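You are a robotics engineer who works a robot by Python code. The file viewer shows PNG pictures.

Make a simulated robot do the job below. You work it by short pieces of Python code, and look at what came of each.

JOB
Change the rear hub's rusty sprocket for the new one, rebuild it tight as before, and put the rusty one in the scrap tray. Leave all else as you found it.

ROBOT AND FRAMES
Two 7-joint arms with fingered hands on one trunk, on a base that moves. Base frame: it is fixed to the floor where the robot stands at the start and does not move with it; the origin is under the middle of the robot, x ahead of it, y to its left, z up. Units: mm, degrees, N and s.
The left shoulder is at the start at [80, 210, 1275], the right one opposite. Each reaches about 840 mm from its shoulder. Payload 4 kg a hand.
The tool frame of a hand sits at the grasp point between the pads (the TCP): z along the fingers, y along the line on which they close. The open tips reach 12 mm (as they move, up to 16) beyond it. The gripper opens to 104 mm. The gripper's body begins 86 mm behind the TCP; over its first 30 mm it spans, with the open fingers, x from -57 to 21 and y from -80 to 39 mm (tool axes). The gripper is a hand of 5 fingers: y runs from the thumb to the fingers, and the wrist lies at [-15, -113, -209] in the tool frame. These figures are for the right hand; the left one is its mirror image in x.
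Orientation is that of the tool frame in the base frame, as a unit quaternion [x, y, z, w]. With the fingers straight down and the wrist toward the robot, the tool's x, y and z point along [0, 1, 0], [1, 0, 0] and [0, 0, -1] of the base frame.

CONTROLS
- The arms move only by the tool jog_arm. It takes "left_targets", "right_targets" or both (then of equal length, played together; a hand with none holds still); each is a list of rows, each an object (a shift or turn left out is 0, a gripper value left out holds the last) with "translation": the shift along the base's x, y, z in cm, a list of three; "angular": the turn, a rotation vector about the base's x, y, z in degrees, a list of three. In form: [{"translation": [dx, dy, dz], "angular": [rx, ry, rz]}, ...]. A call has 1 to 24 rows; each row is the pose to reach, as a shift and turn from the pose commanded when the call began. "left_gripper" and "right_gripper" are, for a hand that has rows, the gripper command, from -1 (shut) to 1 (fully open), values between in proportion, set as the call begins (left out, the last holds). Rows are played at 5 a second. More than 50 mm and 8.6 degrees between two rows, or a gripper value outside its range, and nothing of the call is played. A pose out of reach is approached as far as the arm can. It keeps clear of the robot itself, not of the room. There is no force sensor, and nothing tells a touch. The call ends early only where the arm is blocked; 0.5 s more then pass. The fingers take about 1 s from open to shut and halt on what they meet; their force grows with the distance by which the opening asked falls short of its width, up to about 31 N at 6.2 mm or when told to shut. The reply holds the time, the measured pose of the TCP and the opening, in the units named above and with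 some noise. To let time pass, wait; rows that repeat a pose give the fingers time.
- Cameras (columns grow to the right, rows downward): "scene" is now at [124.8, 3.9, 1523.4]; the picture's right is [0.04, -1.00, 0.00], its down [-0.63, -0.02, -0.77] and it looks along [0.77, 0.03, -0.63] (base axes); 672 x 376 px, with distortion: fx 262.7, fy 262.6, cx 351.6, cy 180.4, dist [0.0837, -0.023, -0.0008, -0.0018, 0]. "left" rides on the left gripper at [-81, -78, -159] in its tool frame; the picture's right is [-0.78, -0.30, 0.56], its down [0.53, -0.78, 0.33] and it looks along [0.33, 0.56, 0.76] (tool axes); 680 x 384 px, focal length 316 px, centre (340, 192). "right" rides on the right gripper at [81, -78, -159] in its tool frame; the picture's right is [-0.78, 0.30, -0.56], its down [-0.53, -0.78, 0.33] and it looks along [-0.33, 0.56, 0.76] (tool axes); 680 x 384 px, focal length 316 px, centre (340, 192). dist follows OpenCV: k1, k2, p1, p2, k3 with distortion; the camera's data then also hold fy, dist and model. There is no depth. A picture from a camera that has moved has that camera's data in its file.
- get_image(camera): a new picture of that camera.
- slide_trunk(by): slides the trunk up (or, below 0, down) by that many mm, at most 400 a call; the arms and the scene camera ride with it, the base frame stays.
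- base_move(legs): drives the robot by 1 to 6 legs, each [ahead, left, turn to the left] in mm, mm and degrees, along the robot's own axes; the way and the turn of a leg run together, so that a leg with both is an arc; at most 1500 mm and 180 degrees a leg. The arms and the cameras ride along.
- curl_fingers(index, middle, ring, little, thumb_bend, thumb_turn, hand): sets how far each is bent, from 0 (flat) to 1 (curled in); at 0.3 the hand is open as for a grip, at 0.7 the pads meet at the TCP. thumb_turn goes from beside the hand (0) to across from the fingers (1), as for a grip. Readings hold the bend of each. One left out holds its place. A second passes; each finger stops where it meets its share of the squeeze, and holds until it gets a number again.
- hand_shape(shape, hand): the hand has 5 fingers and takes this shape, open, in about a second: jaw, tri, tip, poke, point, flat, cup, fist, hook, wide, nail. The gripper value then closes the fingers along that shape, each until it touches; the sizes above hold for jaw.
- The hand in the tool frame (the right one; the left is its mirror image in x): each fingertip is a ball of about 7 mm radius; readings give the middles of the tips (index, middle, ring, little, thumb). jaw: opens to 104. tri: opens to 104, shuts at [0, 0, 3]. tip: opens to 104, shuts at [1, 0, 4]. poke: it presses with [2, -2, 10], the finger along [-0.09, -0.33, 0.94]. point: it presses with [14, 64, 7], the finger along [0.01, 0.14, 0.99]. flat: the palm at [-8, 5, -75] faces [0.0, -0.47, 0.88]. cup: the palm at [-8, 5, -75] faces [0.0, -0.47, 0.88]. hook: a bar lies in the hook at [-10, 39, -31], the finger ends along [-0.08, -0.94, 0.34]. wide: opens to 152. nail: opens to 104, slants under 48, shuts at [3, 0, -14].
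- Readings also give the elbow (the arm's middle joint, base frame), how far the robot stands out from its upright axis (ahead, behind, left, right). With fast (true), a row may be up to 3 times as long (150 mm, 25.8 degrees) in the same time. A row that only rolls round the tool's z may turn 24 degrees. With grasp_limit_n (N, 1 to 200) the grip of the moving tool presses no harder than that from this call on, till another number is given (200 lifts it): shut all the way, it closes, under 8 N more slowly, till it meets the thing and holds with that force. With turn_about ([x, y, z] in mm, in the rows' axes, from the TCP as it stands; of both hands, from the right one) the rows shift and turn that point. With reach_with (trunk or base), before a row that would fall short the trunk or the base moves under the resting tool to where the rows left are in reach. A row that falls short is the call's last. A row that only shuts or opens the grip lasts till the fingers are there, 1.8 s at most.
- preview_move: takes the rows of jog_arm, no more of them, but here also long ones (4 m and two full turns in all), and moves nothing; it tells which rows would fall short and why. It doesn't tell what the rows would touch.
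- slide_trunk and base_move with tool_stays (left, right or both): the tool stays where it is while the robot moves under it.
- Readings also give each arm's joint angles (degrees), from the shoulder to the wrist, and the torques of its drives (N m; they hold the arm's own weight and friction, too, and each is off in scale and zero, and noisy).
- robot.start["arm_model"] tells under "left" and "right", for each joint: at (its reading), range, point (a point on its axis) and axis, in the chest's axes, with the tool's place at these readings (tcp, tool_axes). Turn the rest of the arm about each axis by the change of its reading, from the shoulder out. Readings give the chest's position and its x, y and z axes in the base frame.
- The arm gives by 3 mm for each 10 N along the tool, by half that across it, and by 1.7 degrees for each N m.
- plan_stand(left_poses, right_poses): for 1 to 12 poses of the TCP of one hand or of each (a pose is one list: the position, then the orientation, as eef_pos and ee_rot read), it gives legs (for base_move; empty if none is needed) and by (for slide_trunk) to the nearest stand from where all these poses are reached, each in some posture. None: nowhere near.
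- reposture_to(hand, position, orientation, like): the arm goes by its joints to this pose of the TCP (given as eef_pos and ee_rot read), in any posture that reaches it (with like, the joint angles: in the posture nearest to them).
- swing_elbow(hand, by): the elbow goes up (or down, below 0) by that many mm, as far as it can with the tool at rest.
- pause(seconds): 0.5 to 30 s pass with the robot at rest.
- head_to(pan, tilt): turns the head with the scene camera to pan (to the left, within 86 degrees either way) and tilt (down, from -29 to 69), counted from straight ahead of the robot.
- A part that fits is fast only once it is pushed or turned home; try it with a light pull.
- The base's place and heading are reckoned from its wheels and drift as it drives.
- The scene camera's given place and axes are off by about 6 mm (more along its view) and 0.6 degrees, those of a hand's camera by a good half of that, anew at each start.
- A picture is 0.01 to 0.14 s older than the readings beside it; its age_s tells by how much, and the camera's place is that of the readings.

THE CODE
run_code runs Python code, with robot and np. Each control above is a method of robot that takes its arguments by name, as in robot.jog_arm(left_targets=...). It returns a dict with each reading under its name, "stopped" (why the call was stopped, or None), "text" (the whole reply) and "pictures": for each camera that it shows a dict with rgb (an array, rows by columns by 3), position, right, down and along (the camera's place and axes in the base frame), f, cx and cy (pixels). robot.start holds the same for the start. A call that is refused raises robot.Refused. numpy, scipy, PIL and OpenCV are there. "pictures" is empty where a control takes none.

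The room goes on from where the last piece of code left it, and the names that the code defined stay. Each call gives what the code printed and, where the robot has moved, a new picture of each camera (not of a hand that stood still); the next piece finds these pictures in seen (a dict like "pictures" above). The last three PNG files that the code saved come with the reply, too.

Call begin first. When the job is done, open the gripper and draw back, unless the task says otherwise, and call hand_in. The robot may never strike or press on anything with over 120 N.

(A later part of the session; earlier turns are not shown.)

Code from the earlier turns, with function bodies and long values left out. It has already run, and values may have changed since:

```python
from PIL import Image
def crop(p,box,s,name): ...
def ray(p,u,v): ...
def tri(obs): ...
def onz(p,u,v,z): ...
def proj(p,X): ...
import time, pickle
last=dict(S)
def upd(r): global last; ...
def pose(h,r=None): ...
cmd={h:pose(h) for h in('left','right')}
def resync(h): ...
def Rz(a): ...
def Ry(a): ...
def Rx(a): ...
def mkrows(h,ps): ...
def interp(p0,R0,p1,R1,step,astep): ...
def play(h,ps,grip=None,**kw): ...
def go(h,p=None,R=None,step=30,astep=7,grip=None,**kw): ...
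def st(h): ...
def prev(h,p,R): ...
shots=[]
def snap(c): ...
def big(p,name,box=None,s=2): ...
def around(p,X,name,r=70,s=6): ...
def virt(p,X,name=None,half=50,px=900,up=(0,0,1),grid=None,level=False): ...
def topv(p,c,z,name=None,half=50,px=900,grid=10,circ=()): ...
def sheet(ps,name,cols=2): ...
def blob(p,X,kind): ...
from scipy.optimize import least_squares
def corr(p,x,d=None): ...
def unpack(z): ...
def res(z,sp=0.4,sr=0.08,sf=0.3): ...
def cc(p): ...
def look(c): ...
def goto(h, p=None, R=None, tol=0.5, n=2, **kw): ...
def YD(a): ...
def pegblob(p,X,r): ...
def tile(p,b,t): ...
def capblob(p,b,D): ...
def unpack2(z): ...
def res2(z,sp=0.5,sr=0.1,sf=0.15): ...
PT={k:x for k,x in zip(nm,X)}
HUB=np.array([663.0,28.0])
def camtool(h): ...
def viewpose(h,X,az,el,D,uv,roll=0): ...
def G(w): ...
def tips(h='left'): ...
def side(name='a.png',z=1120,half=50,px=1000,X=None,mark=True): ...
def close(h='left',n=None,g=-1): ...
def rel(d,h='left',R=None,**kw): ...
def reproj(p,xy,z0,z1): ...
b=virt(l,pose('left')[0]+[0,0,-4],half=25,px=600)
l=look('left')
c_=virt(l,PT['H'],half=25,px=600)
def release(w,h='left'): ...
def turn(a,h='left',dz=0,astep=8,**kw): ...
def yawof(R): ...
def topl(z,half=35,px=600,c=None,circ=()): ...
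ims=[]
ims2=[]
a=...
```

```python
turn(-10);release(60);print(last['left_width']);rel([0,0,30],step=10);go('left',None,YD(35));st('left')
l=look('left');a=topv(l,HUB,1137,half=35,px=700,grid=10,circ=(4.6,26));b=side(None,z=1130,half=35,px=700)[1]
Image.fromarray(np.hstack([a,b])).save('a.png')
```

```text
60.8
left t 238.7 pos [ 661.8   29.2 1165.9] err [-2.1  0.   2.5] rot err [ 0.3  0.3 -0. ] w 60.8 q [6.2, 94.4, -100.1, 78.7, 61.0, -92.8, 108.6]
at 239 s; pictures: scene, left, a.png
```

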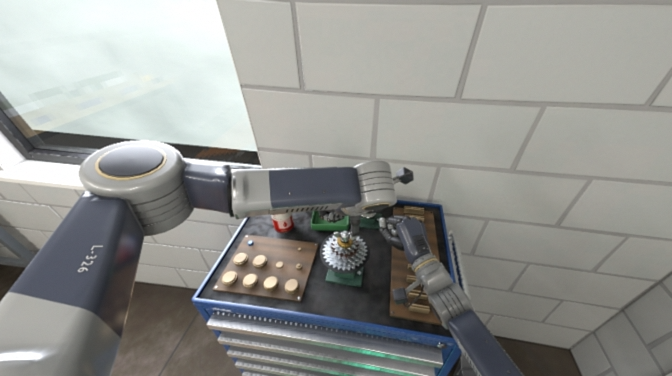

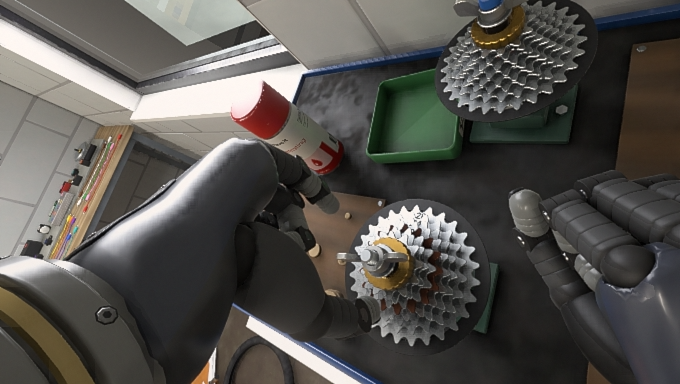

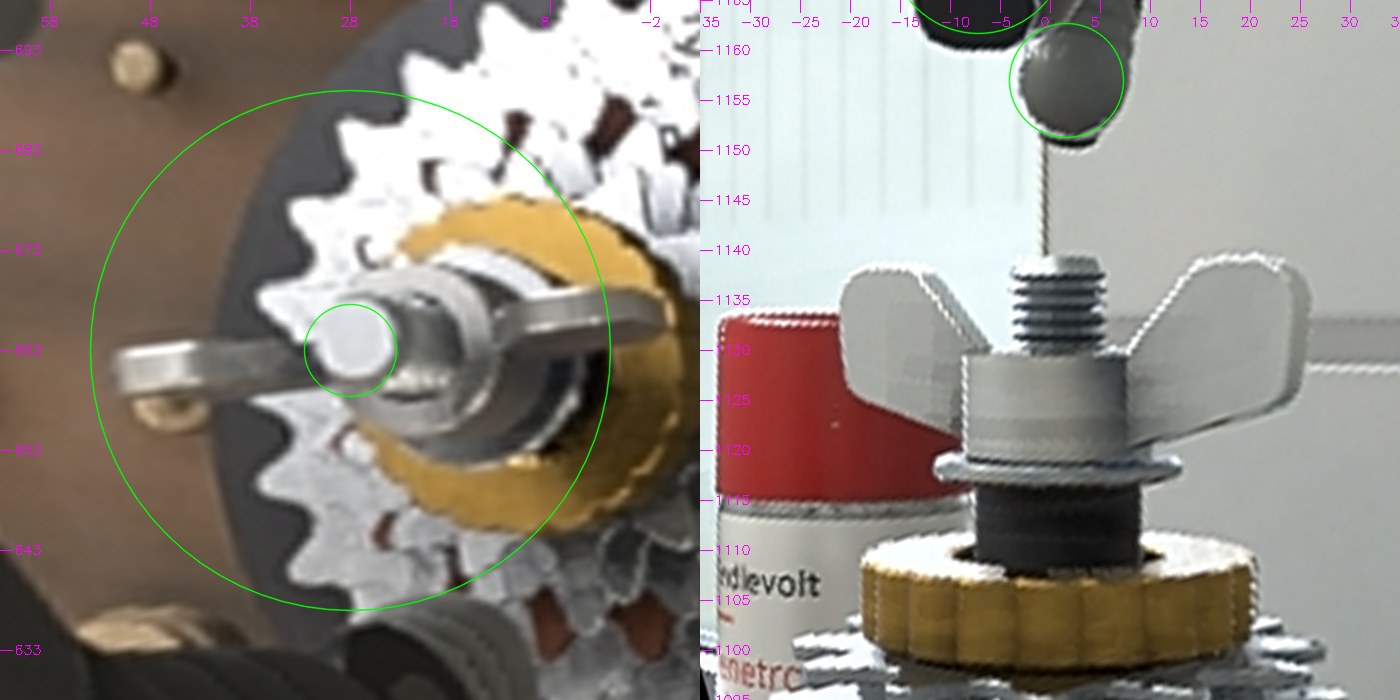

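```python
upd(robot.hand_shape(shape='tri',hand='left'))
go('left',None,YD(7),grip=G(45));goto('left',[*HUB,1129.5],step=10);st('left')
close(n=25);st('left')
ims=[topl(1136,px=500)];ims2=[side(None,z=1130,half=35,px=500)[1]]
for a in (28,40):
    turn(a,astep=6);st('left');print(yawof(pose('left')[1]),last['left_joint torques'],last['left_fingertips'])
    ims.append(topl(1136,px=500));ims2.append(side(None,z=1130,half=35,px=500)[1])
Image.fromarray(np.vstack([np.hstack(ims),np.hstack(ims2)])).save('a.png')
```

```text
left t 243.6 pos [ 664.    29.2 1129.8] err [-2.6 -0.7  1.1] rot err [-0.1  0.1  0.2] w 44.6 q [16.2, 90.8, -103.3, 87.4, 53.2, -72.2, 88.8]
closed w 10.9 tips [[-9.3, 10.5, 2.7], [9.8, 12.2, 4.5]] [0.8, -16.4, 2.5]
left t 246.6 pos [ 665.3   27.7 1130.7] err [-1.3 -2.2  2. ] rot err [-0.1 -0.1  0.2] w 10.9 q [16.1, 90.9, -103.4, 87.5, 53.0, -72.3, 88.9]
left t 248.1 pos [ 665.    24.8 1129.7] err [-1.6 -5.1  1. ] rot err [-0.2 -0.2 -0.2] w 9.7 q [6.1, 88.3, -100.5, 77.6, 55.0, -90.8, 109.6]
34.8 [2.25, 14.43, 4.51, -0.3, -1.51, -1.26, 0.26] [[-9.2, 7.6, 3.4], [14.9, 7.6, 2.7], [25.5, -6.0, -66.7], [37.2, -4.9, -71.1], [4.1, -13.5, 1.6]]
left t 250.0 pos [ 663.6   28.1 1131.3] err [-3.  -1.8  2.6] rot err [ 0.   0.1 -0.3] w 8.4 q [-7.4, 86.7, -98.2, 53.0, 65.8, -107.6, 133.0]
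74.7 [0.68, 16.78, 4.04, 0.15, -1.35, -0.63, 0.37] [[-7.7, 11.0, 4.4], [11.0, 8.1, 3.4], [25.5, -6.0, -66.7], [37.2, -4.9, -71.1], [2.4, -15.3, 2.7]]
at 250 s; pictures: scene, left, a.png
```

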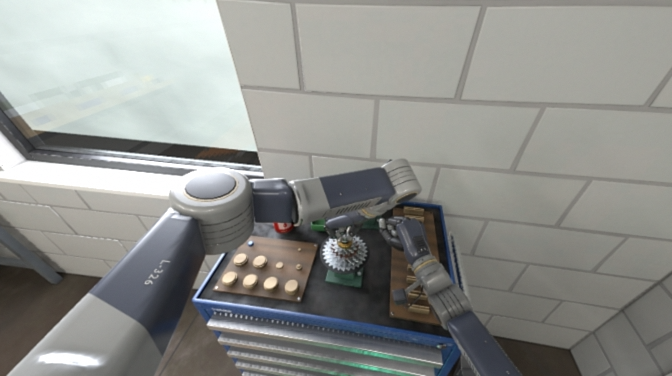

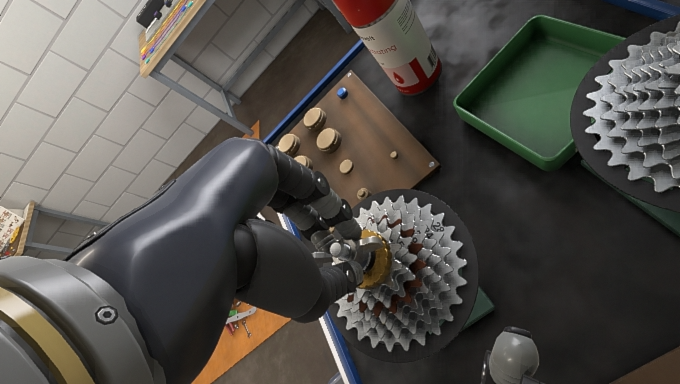

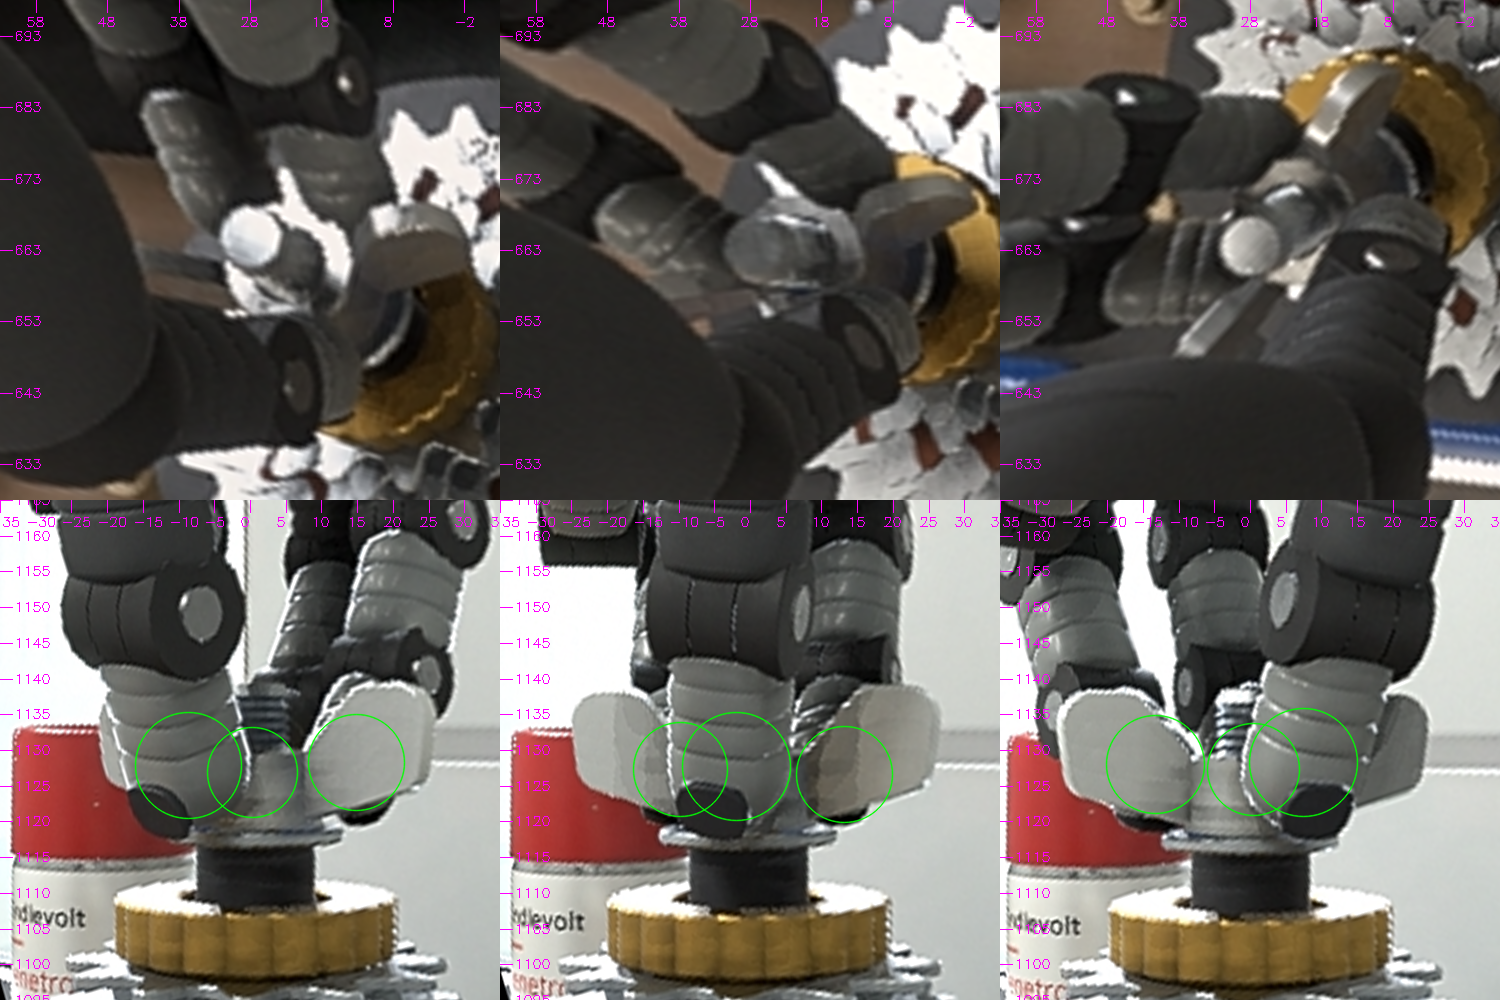

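```python
OFFL=np.array([1.8,1.5,-2.4])   # commanded minus measured, mean
def at(xy,z,yaw=None,R=None,**kw):
    R=R if R is not None else (cmd['left'][1] if yaw is None else YD(yaw))
    return go('left',np.array([xy[0],xy[1],z])+OFFL,R,**kw)
def yawto(y1,astep=18,h='left'):
    y0=yawof(cmd[h][1]);n=max(1,int(np.ceil(abs(y1-y0)/astep)))
    return play(h,[(cmd[h][0],YD(y0+(y1-y0)*i/n)) for i in range(1,n+1)])
def stroke(y0,y1,z,n=15,wopen=66,xy=None,astep=15,verbose=True):
    xy=HUB if xy is None else xy
    yawto(y0,20);at(xy,z,step=5)
    play('left',[cmd['left']],-1,grasp_limit_n=n);w0=last['left_width']
    r=yawto(y1,astep);w1=last['left_width'];f=last['left_fingertips'];e=(pose('left')[0]-cmd['left'][0]).round(1)
    if verbose: print('w',w0,w1,'err',e,'tips',f[0],f[1],f[4],'q',last['left_joint angles'])
    if wopen: play('left',[cmd['left']],G(wopen))
    return r
release(66)
for i in range(4):
    stroke(-120,62,1129.5+0.7*i)
yawto(35)
l=look('left');a=topv(l,HUB,1139,half=35,px=700,grid=10,circ=(4.6,26));b=side(None,z=1130,half=35,px=700)[1]
Image.fromarray(np.hstack([a,b])).save('a.png')
```

```text
w 10.0 8.6 err [ 0.3 -2.9  4. ] tips [-8.8, 6.7, 4.8] [9.0, 13.6, 5.3] [-0.4, -14.8, 3.1] q [-3.1, 85.5, -96.3, 62.4, 58.7, -105.0, 125.9]
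w 11.4 11.1 err [-1.4 -2.   3.6] tips [-8.7, 12.1, 2.9] [8.4, 14.6, 4.9] [-1.0, -13.9, 2.6] q [-3.3, 87.2, -99.1, 62.1, 62.3, -103.6, 127.0]
w 12.1 10.7 err [-0.9 -2.3  3.1] tips [-9.5, 10.1, 4.1] [9.1, 11.5, 3.4] [0.2, -14.5, 2.8] q [-3.1, 87.1, -98.8, 62.6, 61.7, -103.7, 126.9]
w 11.3 8.7 err [-0.2 -2.6  3.5] tips [-9.1, 10.1, 4.2] [8.3, 9.7, 4.4] [-1.1, -15.2, 2.3] q [-4.0, 89.7, -102.9, 61.8, 66.5, -101.8, 127.8]
at 300 s; pictures: scene, left, a.png
```

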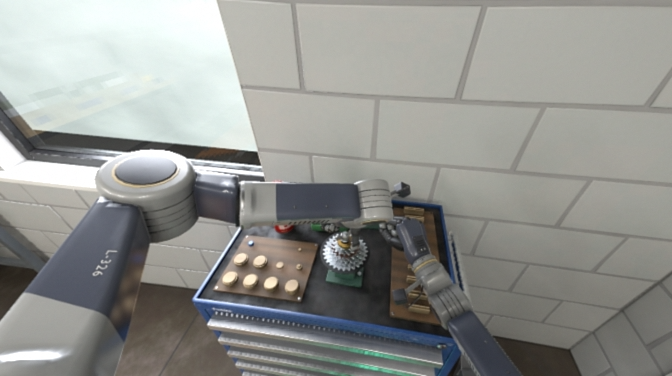

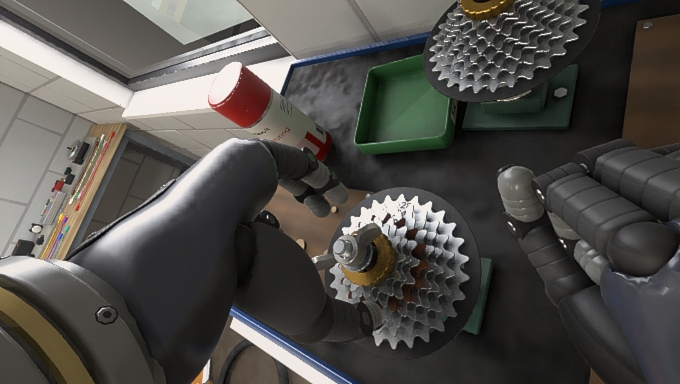

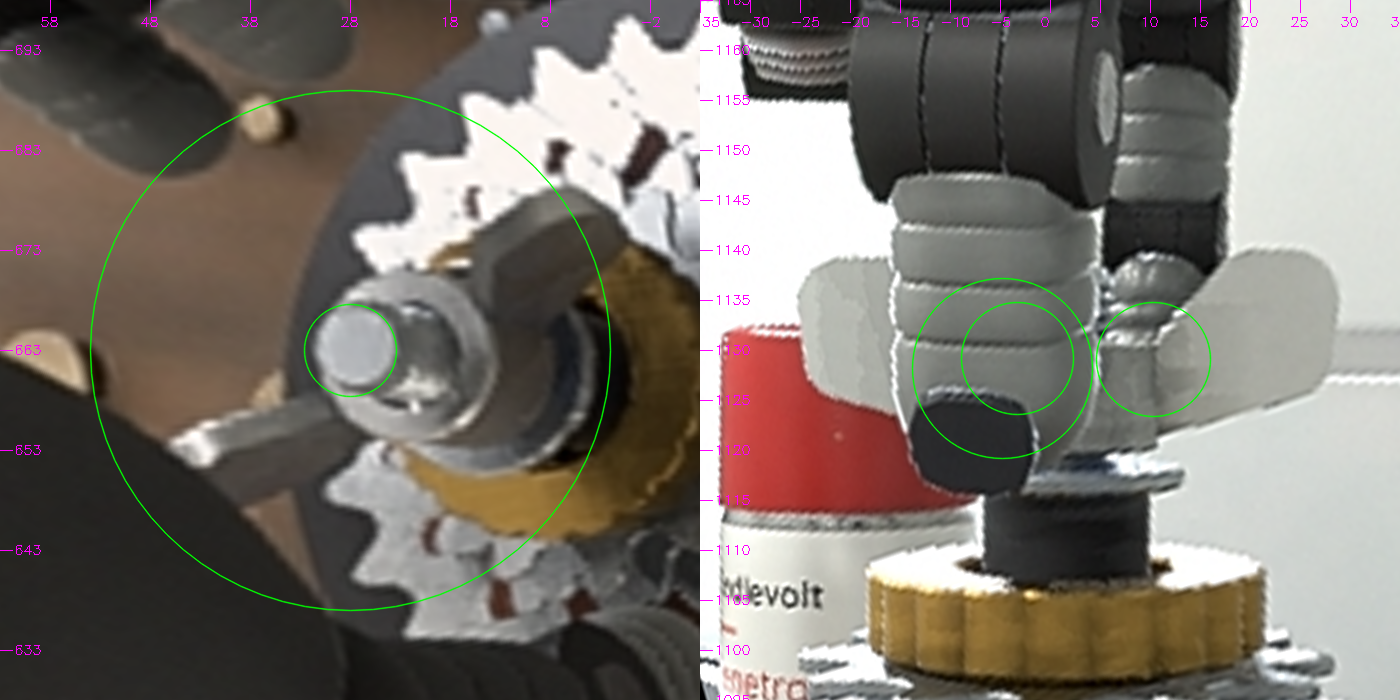

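```python
t0=time.time()
z=1132.3
stroke(-130,65,z,n=12)
for i in range(7):
    z+=0.75
    stroke(-120,65,z,n=12)
print(time.time()-t0,z)
rel([0,0,22],step=10)
l=look('left');a=topv(l,HUB,1145,half=35,px=700,grid=10,circ=(4.6,26));b=side(None,z=1130,half=35,px=700)[1]
Image.fromarray(np.hstack([a,b])).save('a.png')
```

```text
w 11.7 10.8 err [ 0.  -2.4  2.7] tips [-9.3, 10.4, 3.9] [9.0, 12.1, 4.0] [-0.9, -14.5, 3.2] q [-4.1, 83.3, -91.9, 59.8, 55.7, -108.4, 125.9]
w 7.0 8.8 err [-0.5 -1.3  1.8] tips [-9.6, 8.7, 4.0] [8.7, 11.0, 4.6] [-0.9, -15.3, 3.4] q [-3.7, 84.6, -93.4, 60.6, 57.6, -107.7, 126.7]
w 9.7 8.4 err [-0.4 -0.3  1.8] tips [-8.4, 9.5, 3.8] [9.6, 10.7, 4.2] [-0.8, -14.4, 3.8] q [-3.7, 86.1, -96.2, 60.8, 60.4, -106.1, 127.7]
w 11.8 8.9 err [-0.2 -1.7  3.4] tips [-8.8, 9.9, 5.1] [7.6, 12.3, 4.5] [-1.5, -15.1, 3.6] q [-3.9, 85.0, -93.9, 60.2, 58.5, -107.4, 126.9]
w 8.8 7.4 err [ 0.4 -0.6  3. ] tips [-8.8, 8.3, 4.6] [8.6, 11.1, 5.3] [0.2, -15.0, 3.1] q [-3.8, 85.4, -94.7, 60.4, 59.0, -107.0, 127.1]
w 10.9 10.6 err [-1.7 -1.6  3.8] tips [-8.9, 11.7, 3.1] [8.8, 11.2, 4.1] [-2.7, -14.8, 3.2] q [-3.9, 85.7, -95.2, 60.7, 59.7, -107.1, 127.4]
w 12.0 9.3 err [-0.7 -3.4  2.7] tips [-9.9, 8.1, 4.1] [9.0, 12.3, 2.0] [1.0, -13.9, 3.3] q [-4.5, 89.0, -101.3, 60.2, 66.1, -103.5, 128.9]
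w 11.6 10.6 err [-1.1 -1.8  3.1] tips [-9.1, 9.5, 3.3] [8.9, 11.7, 4.5] [-0.9, -14.9, 1.6] q [-3.8, 87.4, -98.1, 60.9, 62.8, -105.4, 128.3]
136.38173604011536 1137.55
at 390 s; pictures: scene, left, a.png
```

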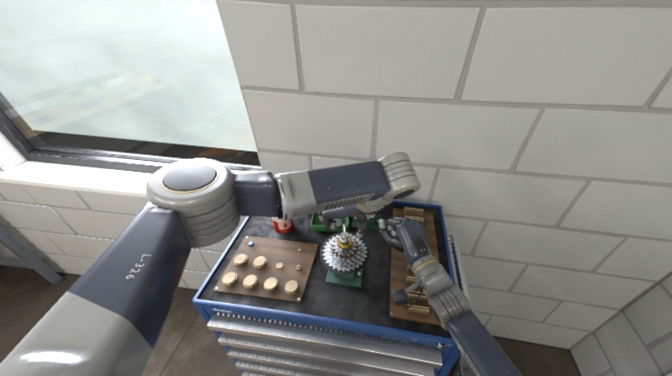

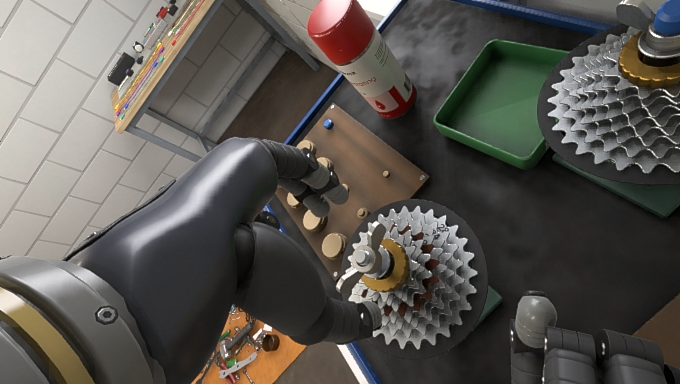

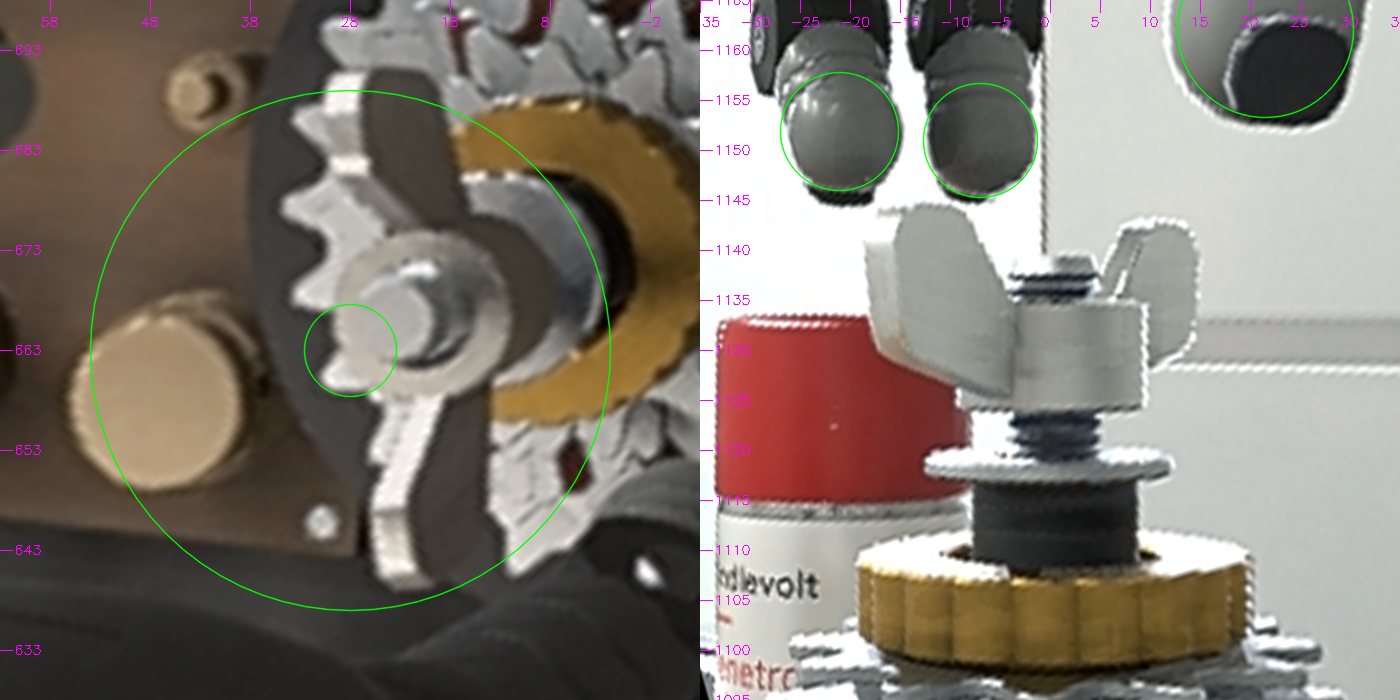

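```python
yawto(-85);at(HUB,1134.5,step=8);close(n=10);st('left')
ims=[side(None,z=1135,half=35,px=600)[1]]
for i in range(2):
    rel([0,0,2]);st('left');print(last['left_joint torques']);ims.append(side(None,z=1135,half=35,px=600)[1])
Image.fromarray(np.hstack(ims)).save('a.png')
```

```text
closed w 12.1 tips [[-9.4, 11.2, 4.5], [9.2, 12.7, 3.0]] [0.6, -14.2, 2.7]
left t 396.9 pos [ 663.4   28.5 1134.5] err [-1.4 -1.   2.4] rot err [-0.2  0.1 -0.1] w 12.1 q [24.8, 80.3, -87.2, 64.9, 108.7, -63.3, -52.4]
left t 397.5 pos [ 662.6   28.7 1135.5] err [-2.2 -0.8  1.4] rot err [-0.2  0.1 -0.1] w 12.1 q [24.8, 80.5, -87.1, 65.0, 108.7, -63.4, -52.3]
[1.8, 14.13, 5.44, 1.63, -0.05, 0.43, 0.21]
left t 398.1 pos [ 662.    28.2 1138.3] err [-2.8 -1.3  2.2] rot err [-0.2  0.1 -0.1] w 12.1 q [24.8, 80.7, -86.9, 65.0, 108.7, -63.6, -52.1]
[1.85, 14.43, 6.32, 1.61, 0.04, 0.57, 0.18]
at 398 s; pictures: scene, left, a.png
```

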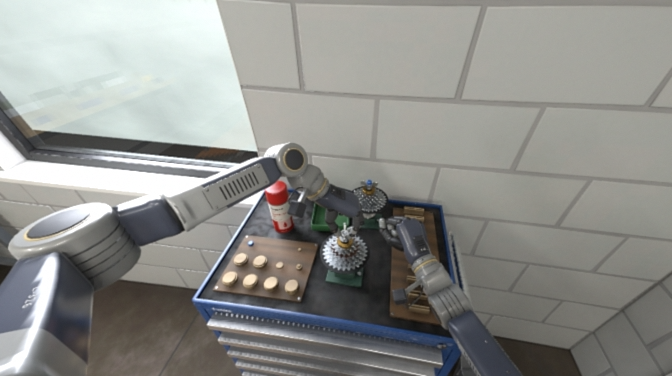

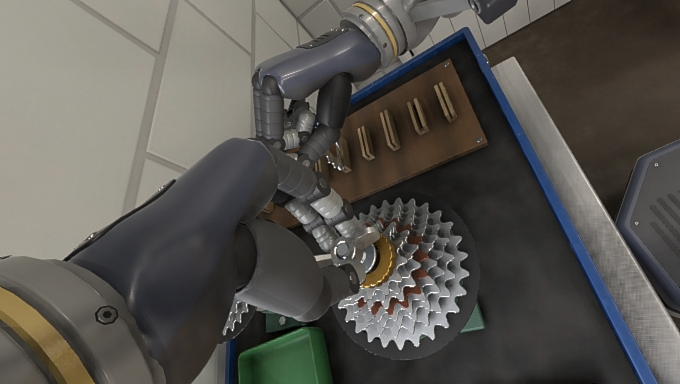

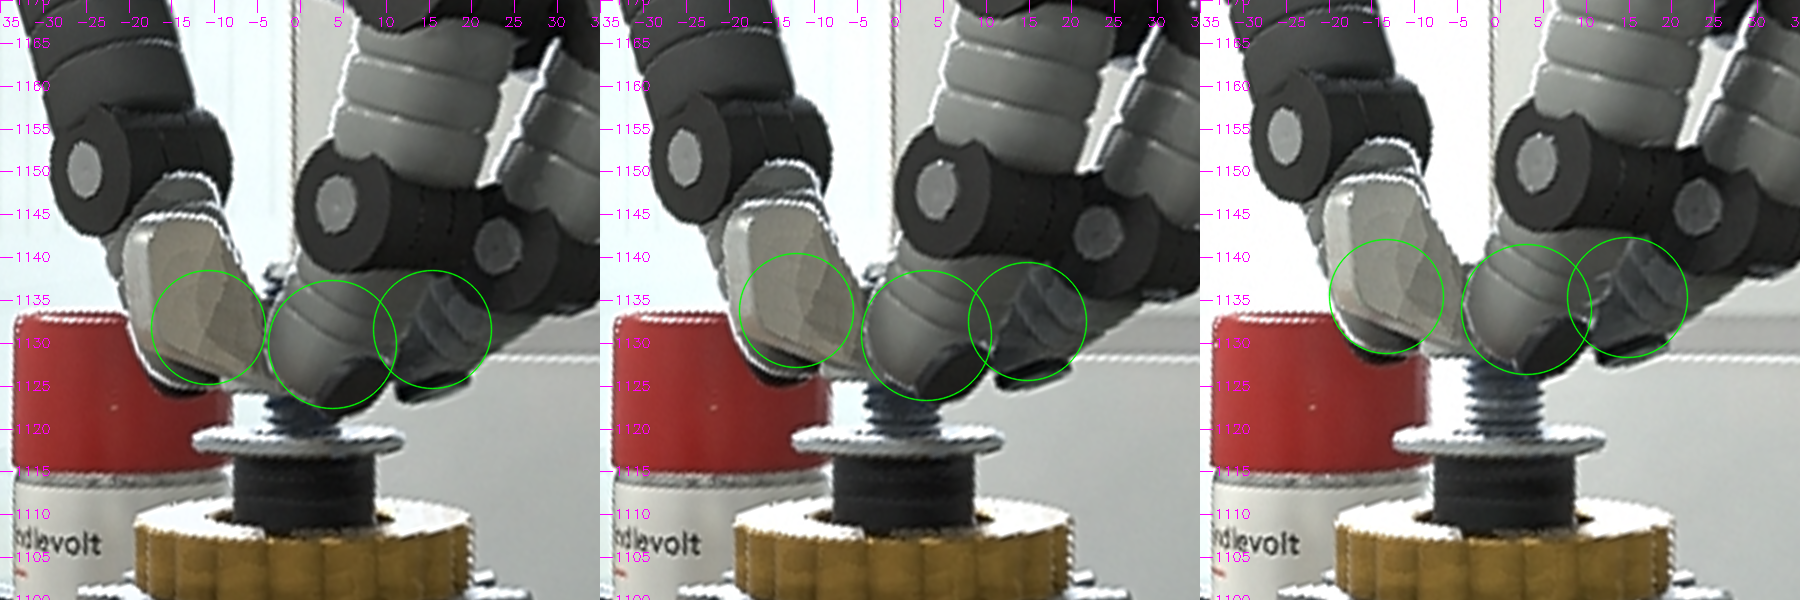

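```python
rel([0,0,14],step=2);rel([0,0,10],step=5);st('left')
go('left',None,YD(-50));st('left')
l=look('left');p_=pose('left')[0]
a=topv(l,p_[:2],p_[2]+0.3,half=30,px=600,grid=10,circ=(4.6,8.7));b=side(None,z=1150,half=35,px=600)[1]
rel([0,0,25]);at([700,170],1190,-60);at(PT['G'],1060,-60);at(PT['G'],1005,step=15);st('left')
l=look('left');p_=pose('left')[0]
c_=topv(l,PT['G'][:2],970.2,half=30,px=600,grid=10,circ=(4.2,));d_=topv(l,PT['G'][:2],p_[2]+0.3,half=30,px=600,grid=10,circ=(4.6,8.7))
Image.fromarray(np.vstack([np.hstack([a,b]),np.hstack([c_,d_])])).save('a.png')
```

```text
left t 400.7 pos [ 663.4   27.2 1162.6] err [-1.4 -2.3  2.5] rot err [-0.2 -0.   0. ] w 12.1 q [25.0, 82.9, -85.1, 66.0, 109.1, -65.7, -50.2]
left t 402.1 pos [ 663.1   29.  1163.3] err [-1.7 -0.5  3.2] rot err [-0.1  0.1 -0.1] w 12.2 q [30.1, 90.9, -96.7, 83.8, 88.8, -46.4, 4.6]
left t 408.5 pos [ 731.9  172.6 1005.1] err [-1.4 -2.6  2.5] rot err [-0.1 -0.   0. ] w 10.8 q [33.0, 67.3, -88.9, 46.9, 104.9, -51.7, -59.2]
at 408 s; pictures: scene, left, a.png
```

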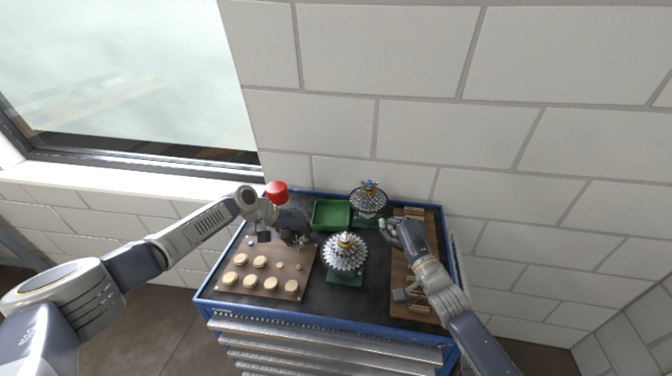

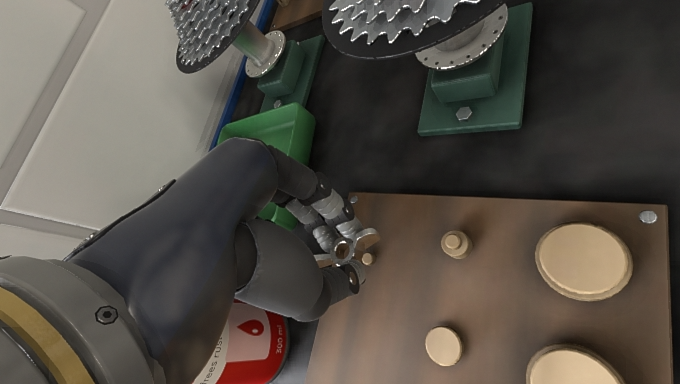

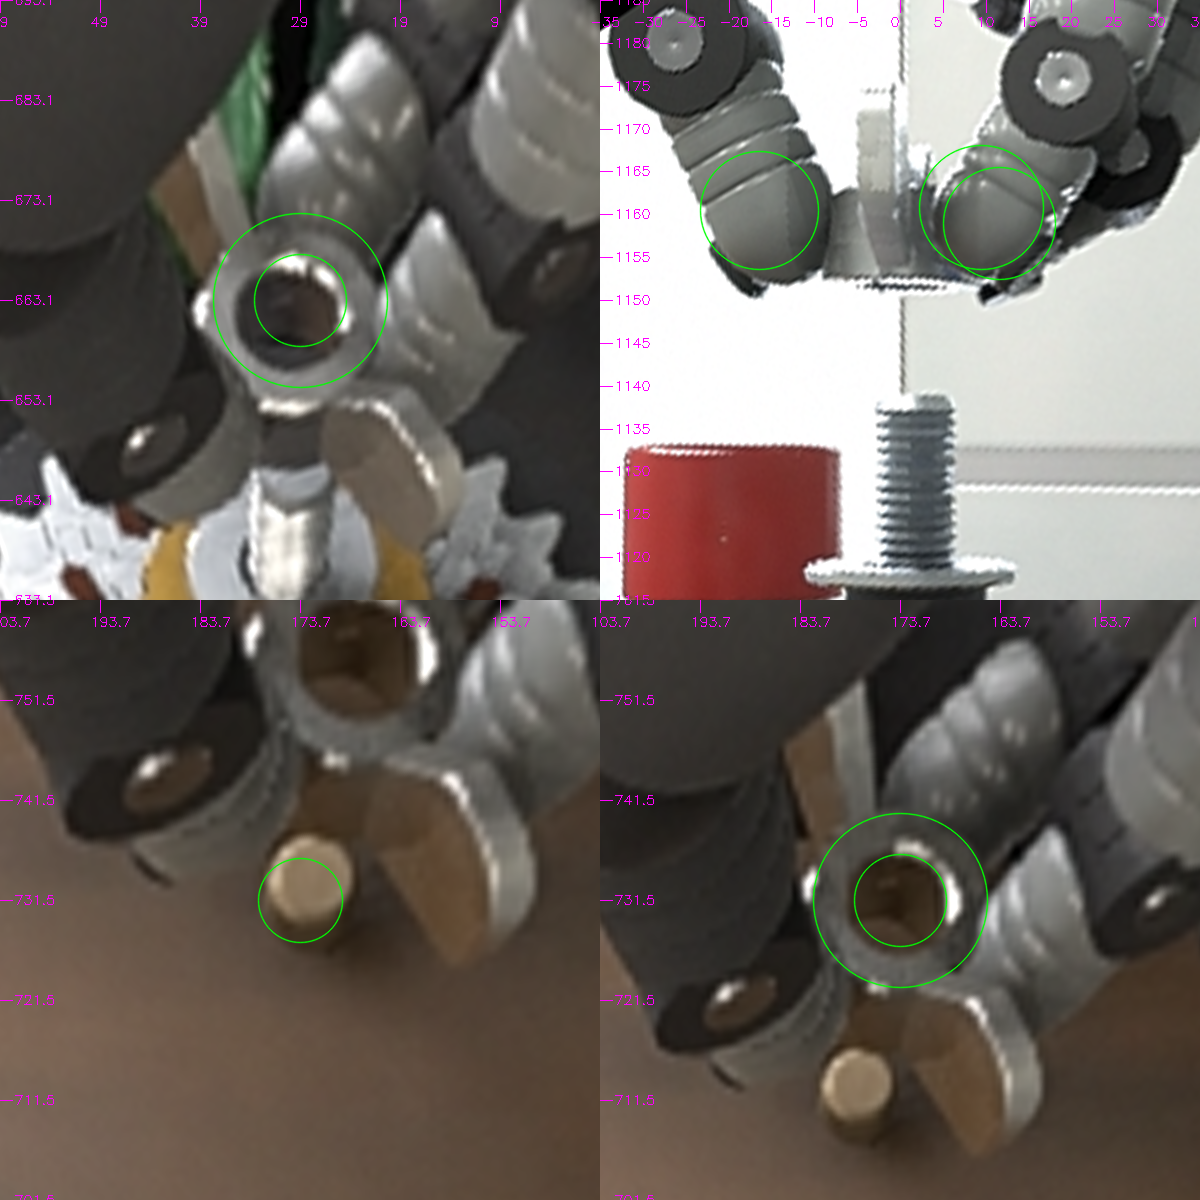

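```python
rel([2.1,-1.0,-20],step=7)
def creep(n,dz=-1.5,h='left',stop=None):
    for i in range(n):
        rel([0,0,dz],h);p=pose(h)[0];print('z %.1f cmd %.1f err'%(p[2],cmd[h][0][2]+OFFL[2]*-1),(p-cmd[h][0]+OFFL).round(1),'tq',last[h+'_joint torques'][:6],'w',last[h+'_width'])
creep(5)
l=look('left');p_=pose('left')[0]
topv(l,PT['G'][:2],p_[2]+0.3,'a.png',half=30,px=600,grid=10,circ=(4.6,8.7));
```

```text
z 985.2 cmd 983.5 err [ 0.6 -1.1  1.7] tq [-0.1, 14.37, 4.6, 2.89, 0.49, 0.37] w 10.8
z 983.9 cmd 982.0 err [ 0.6 -0.6  1.9] tq [-0.14, 13.59, 3.93, 3.23, 0.35, 0.28] w 10.7
z 983.8 cmd 980.5 err [ 0.3 -0.5  3.3] tq [0.43, 13.19, 3.55, 3.57, 0.14, 0.27] w 10.7
z 980.3 cmd 979.0 err [-0.1 -0.3  1.3] tq [0.21, 14.1, 3.98, 3.08, 0.23, 0.53] w 10.7
z 980.2 cmd 977.5 err [-0.  -0.4  2.7] tq [0.12, 12.36, 3.13, 1.87, 0.0, 0.62] w 10.7
at 412 s; pictures: scene, left, a.png
```

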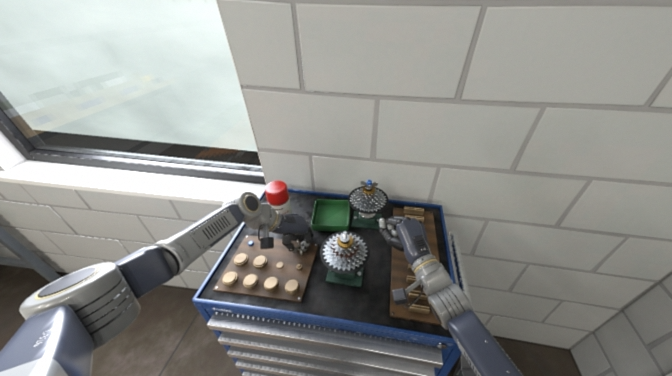

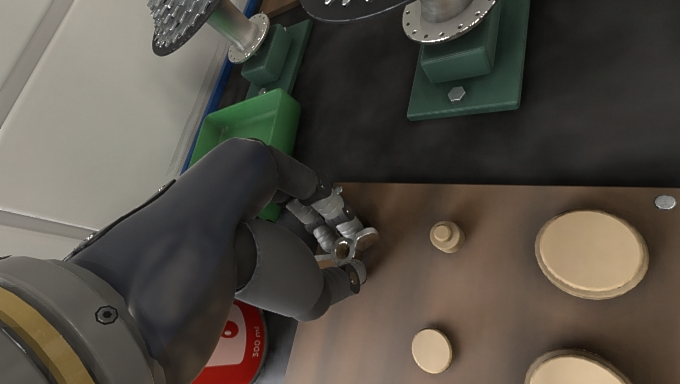

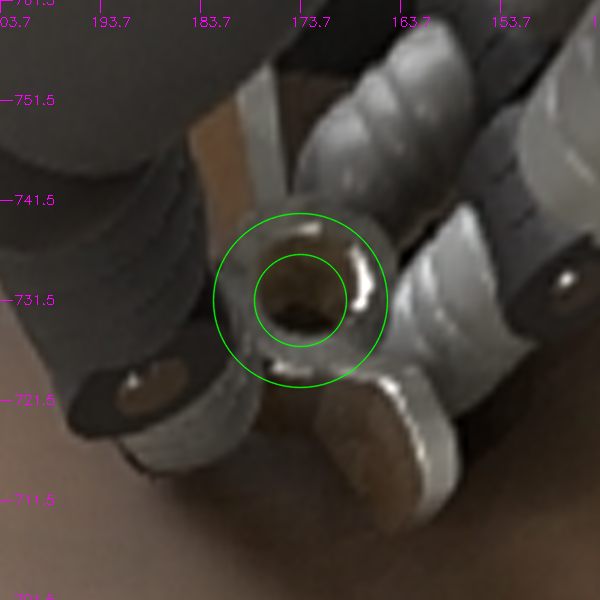

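```python
PR={'A':16.3,'B':16.3,'C':16.3,'D':16.3,'E':16.3,'F':16.3,'M':9.9,'W':4.0,'G':4.2,'H':3.9}
def refine(q,pegs='',screws=(),verbose=True):
    ob=[]
    for k in pegs:
        o=pegblob(q,PT[k],PR[k]+0.2)
        if o is not None and o[2]>3: ob.append((k,o[0],0.3))
    for k in screws:
        b=blob(q,PT[k],'s')
        if b is not None: ob.append((k,b,0.7))
    z7=np.zeros(7)
    def rs(d):
        qq=corr(q,z7,d)
        return np.r_[np.concatenate([(proj(qq,PT[k])[0]-b)/s for k,b,s in ob]),d/[2,2,2,.25,.25,.25]]
    s=least_squares(rs,np.zeros(6),loss='soft_l1')
    if verbose: print('refine',[k for k,_,_ in ob],s.x,'rms',np.sqrt((s.fun[:-6]**2).mean()).round(2))
    return corr(q,z7,s.x),s.x
l2,d=refine(l,'WMFE',('s2','s3'))
l3,d=refine(cc(shots[-2]),'WMFEG',('s2','s3'))
print(l2['position']-l['position'])
topv(l2,PT['G'][:2],p_[2]+0.3+(l2['position']-l['position'])[2],'a.png',half=30,px=600,grid=10,circ=(4.6,8.7));
```

```text
refine ['W', 'M', 'F', 's2'] [-1.53 -0.38 -1.26  0.1  -0.11 -0.02] rms 0.67
refine ['W', 'M', 'F', 'G', 's2', 's3'] [-1.47 -0.35 -0.33  0.05  0.03  0.1 ] rms 1.48
[-1.53 -0.38 -1.26]
at 412 s; pictures: a.png
```

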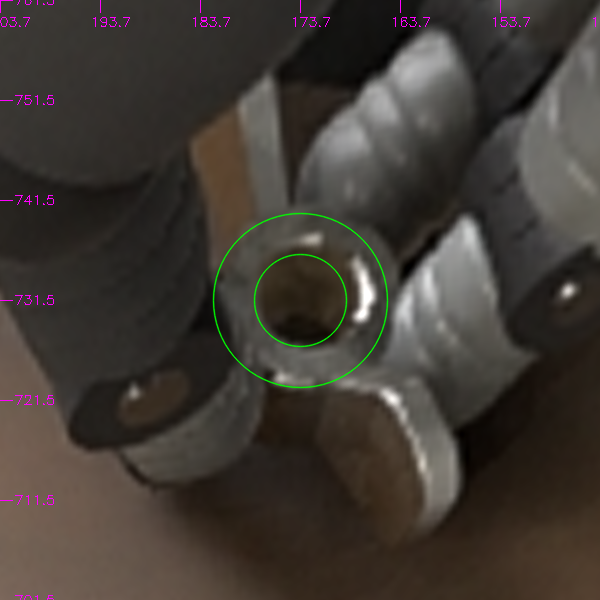

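```python
rel([-0.3,0.3,1]);release(45);print(last['left_width']);rel([0,0,35],step=10)
l=look('left');virt(l,PT['G']+[0,0,4],'a.png',half=40,px=700)
rel([0,0,40]);at([690,190],1180,-50)
upd(robot.hand_shape(shape='tri',hand='left'));go('left',grip=G(42));at(HUB,1160,-50);st('left')
side('b.png',z=1130,half=40,px=800);
```

```text
45.2
left t 422.9 pos [ 662.2   27.9 1160.8] err [-2.6 -1.6  3.2] rot err [ 0.  -0.1 -0. ] w 41.5 q [30.0, 87.4, -93.3, 83.8, 84.4, -49.3, 5.2]
at 423 s; pictures: scene, left, a.png, b.png
```

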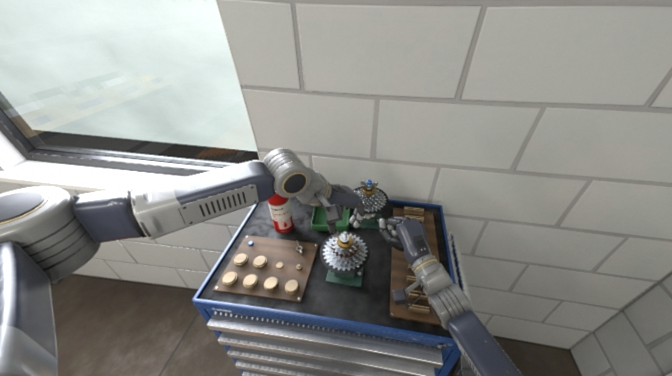

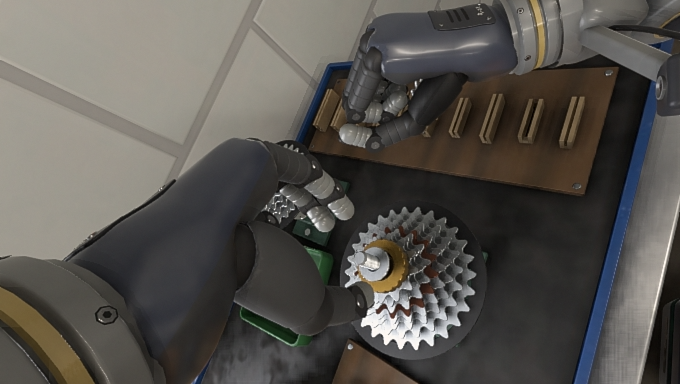

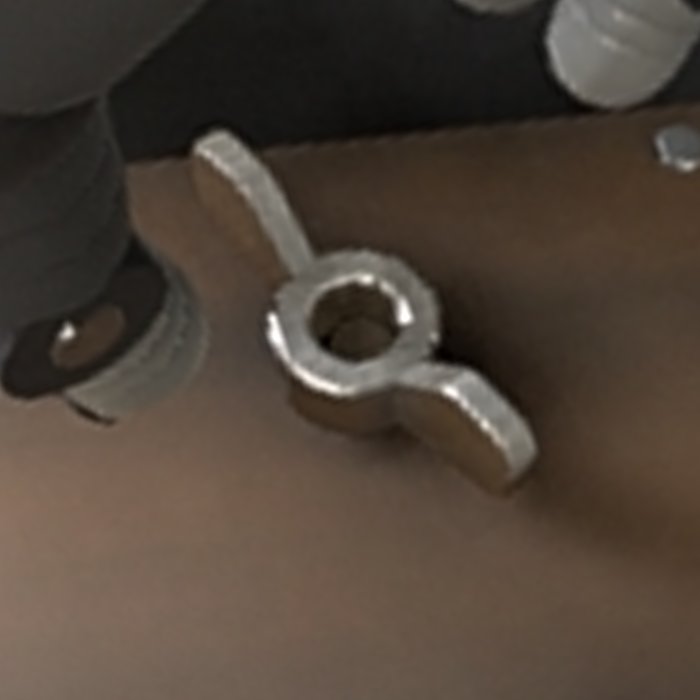

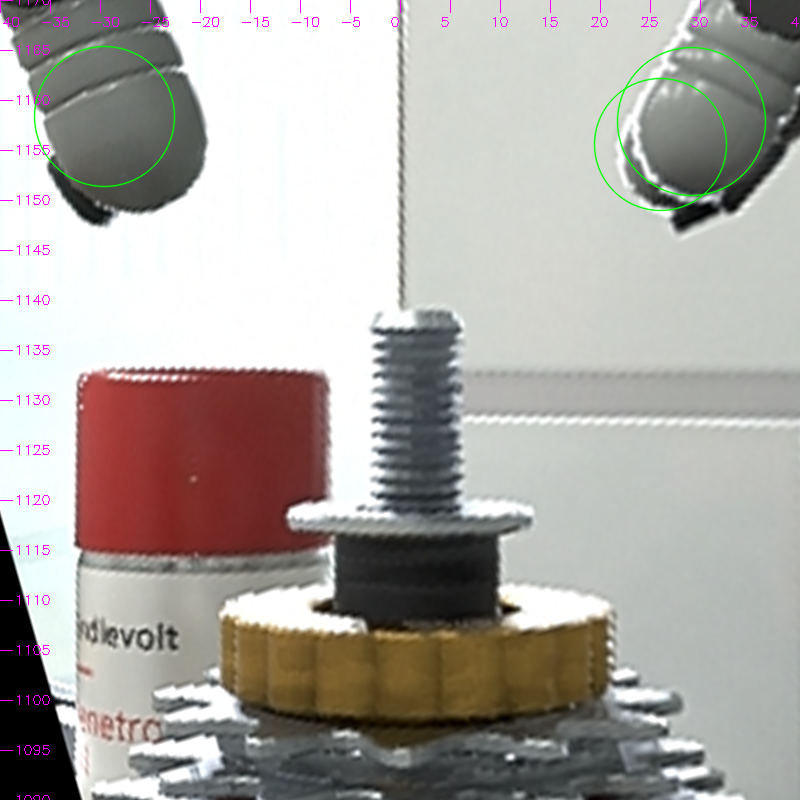

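```python
at(HUB,1135,step=10);at(HUB,1122.7,step=4);st('left')
ims=[side(None,z=1125,half=35,px=600)[1]]
close(n=6);ims.append(side(None,z=1125,half=35,px=600)[1])
rel([0,0,8],step=2);ims.append(side(None,z=1125,half=35,px=600)[1]);st('left')
Image.fromarray(np.hstack(ims)).save('a.png')
```

```text
left t 425.1 pos [ 663.9   27.2 1123.1] err [-0.9 -2.3  2.8] rot err [-0.1 -0.  -0. ] w 41.5 q [29.8, 82.9, -95.8, 82.5, 80.7, -46.3, 4.7]
closed w 18.9 tips [[-7.7, 14.8, 3.3], [7.5, 15.9, 3.0]] [0.0, -17.9, 3.5]
left t 429.6 pos [ 662.8   27.5 1129.6] err [-2.  -2.   1.3] rot err [-0.1 -0.  -0. ] w 15.3 q [30.1, 83.4, -95.2, 83.0, 81.0, -47.0, 4.8]
at 430 s; pictures: scene, left, a.png
```

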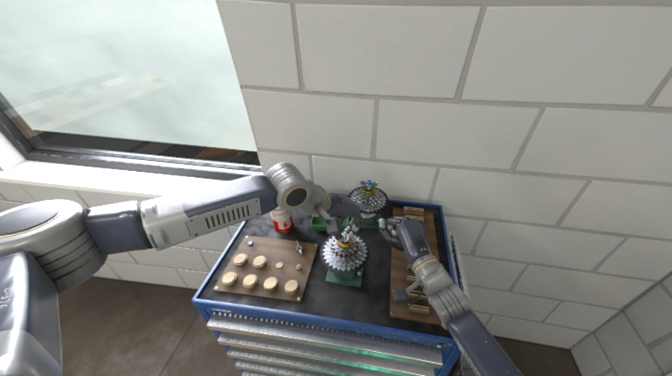

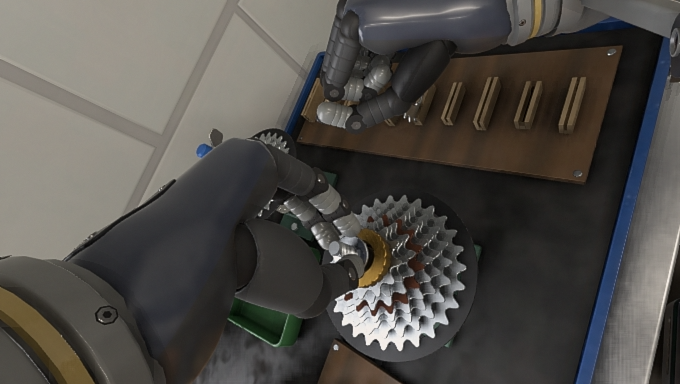

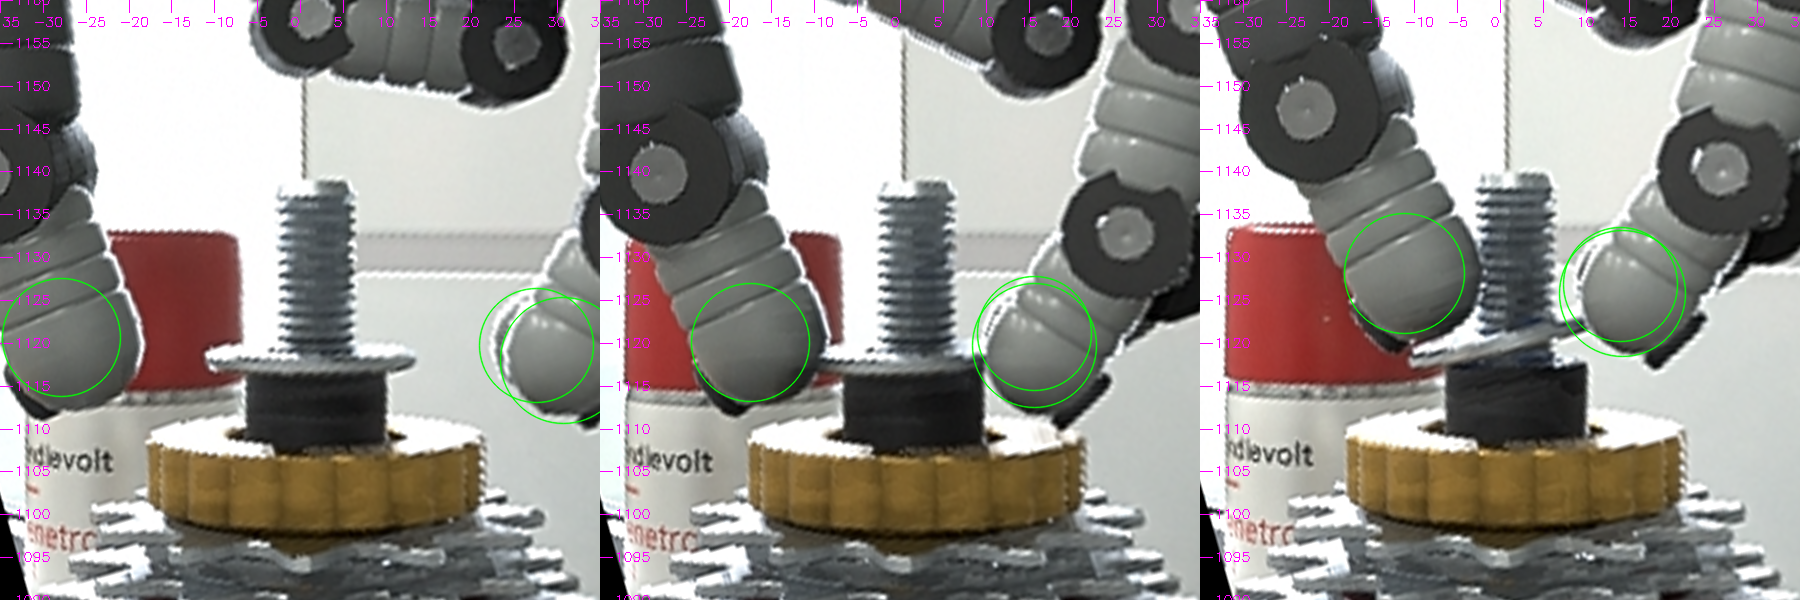

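```python
release(40);ims=[side(None,z=1125,half=30,px=600)[1]]
at(HUB,1121.5,step=3);st('left')
close(n=14);ims.append(side(None,z=1125,half=30,px=600)[1]);st('left')
rel([0,0,3],step=1);ims.append(side(None,z=1125,half=30,px=600)[1]);st('left');print(last['left_fingertips'])
Image.fromarray(np.hstack(ims)).save('a.png')
```

```text
left t 433.7 pos [ 664.6   28.2 1121.2] err [-0.2 -1.3  2.1] rot err [-0.1 -0.  -0. ] w 39.2 q [30.0, 82.3, -95.7, 82.5, 80.2, -46.3, 4.6]
closed w 17.7 tips [[-11.2, 17.9, 5.8], [9.1, 15.0, 2.0]] [-0.9, -17.2, 3.2]
left t 435.8 pos [ 664.4   28.4 1121.5] err [-0.4 -1.1  2.4] rot err [-0.3 -0.2  0.1] w 17.7 q [30.2, 82.3, -95.7, 82.8, 79.9, -46.1, 4.8]
left t 436.5 pos [ 664.3   28.8 1121.9] err [-0.5 -0.7 -0.2] rot err [-0.1 -0.  -0. ] w 17.2 q [30.2, 82.5, -95.6, 82.8, 80.1, -46.4, 4.8]
[[-11.2, 17.9, 5.8], [9.1, 15.0, 2.0], [25.3, -5.3, -65.0], [37.1, -5.9, -69.8], [-0.6, -15.6, 1.5]]
at 437 s; pictures: scene, left, a.png
```

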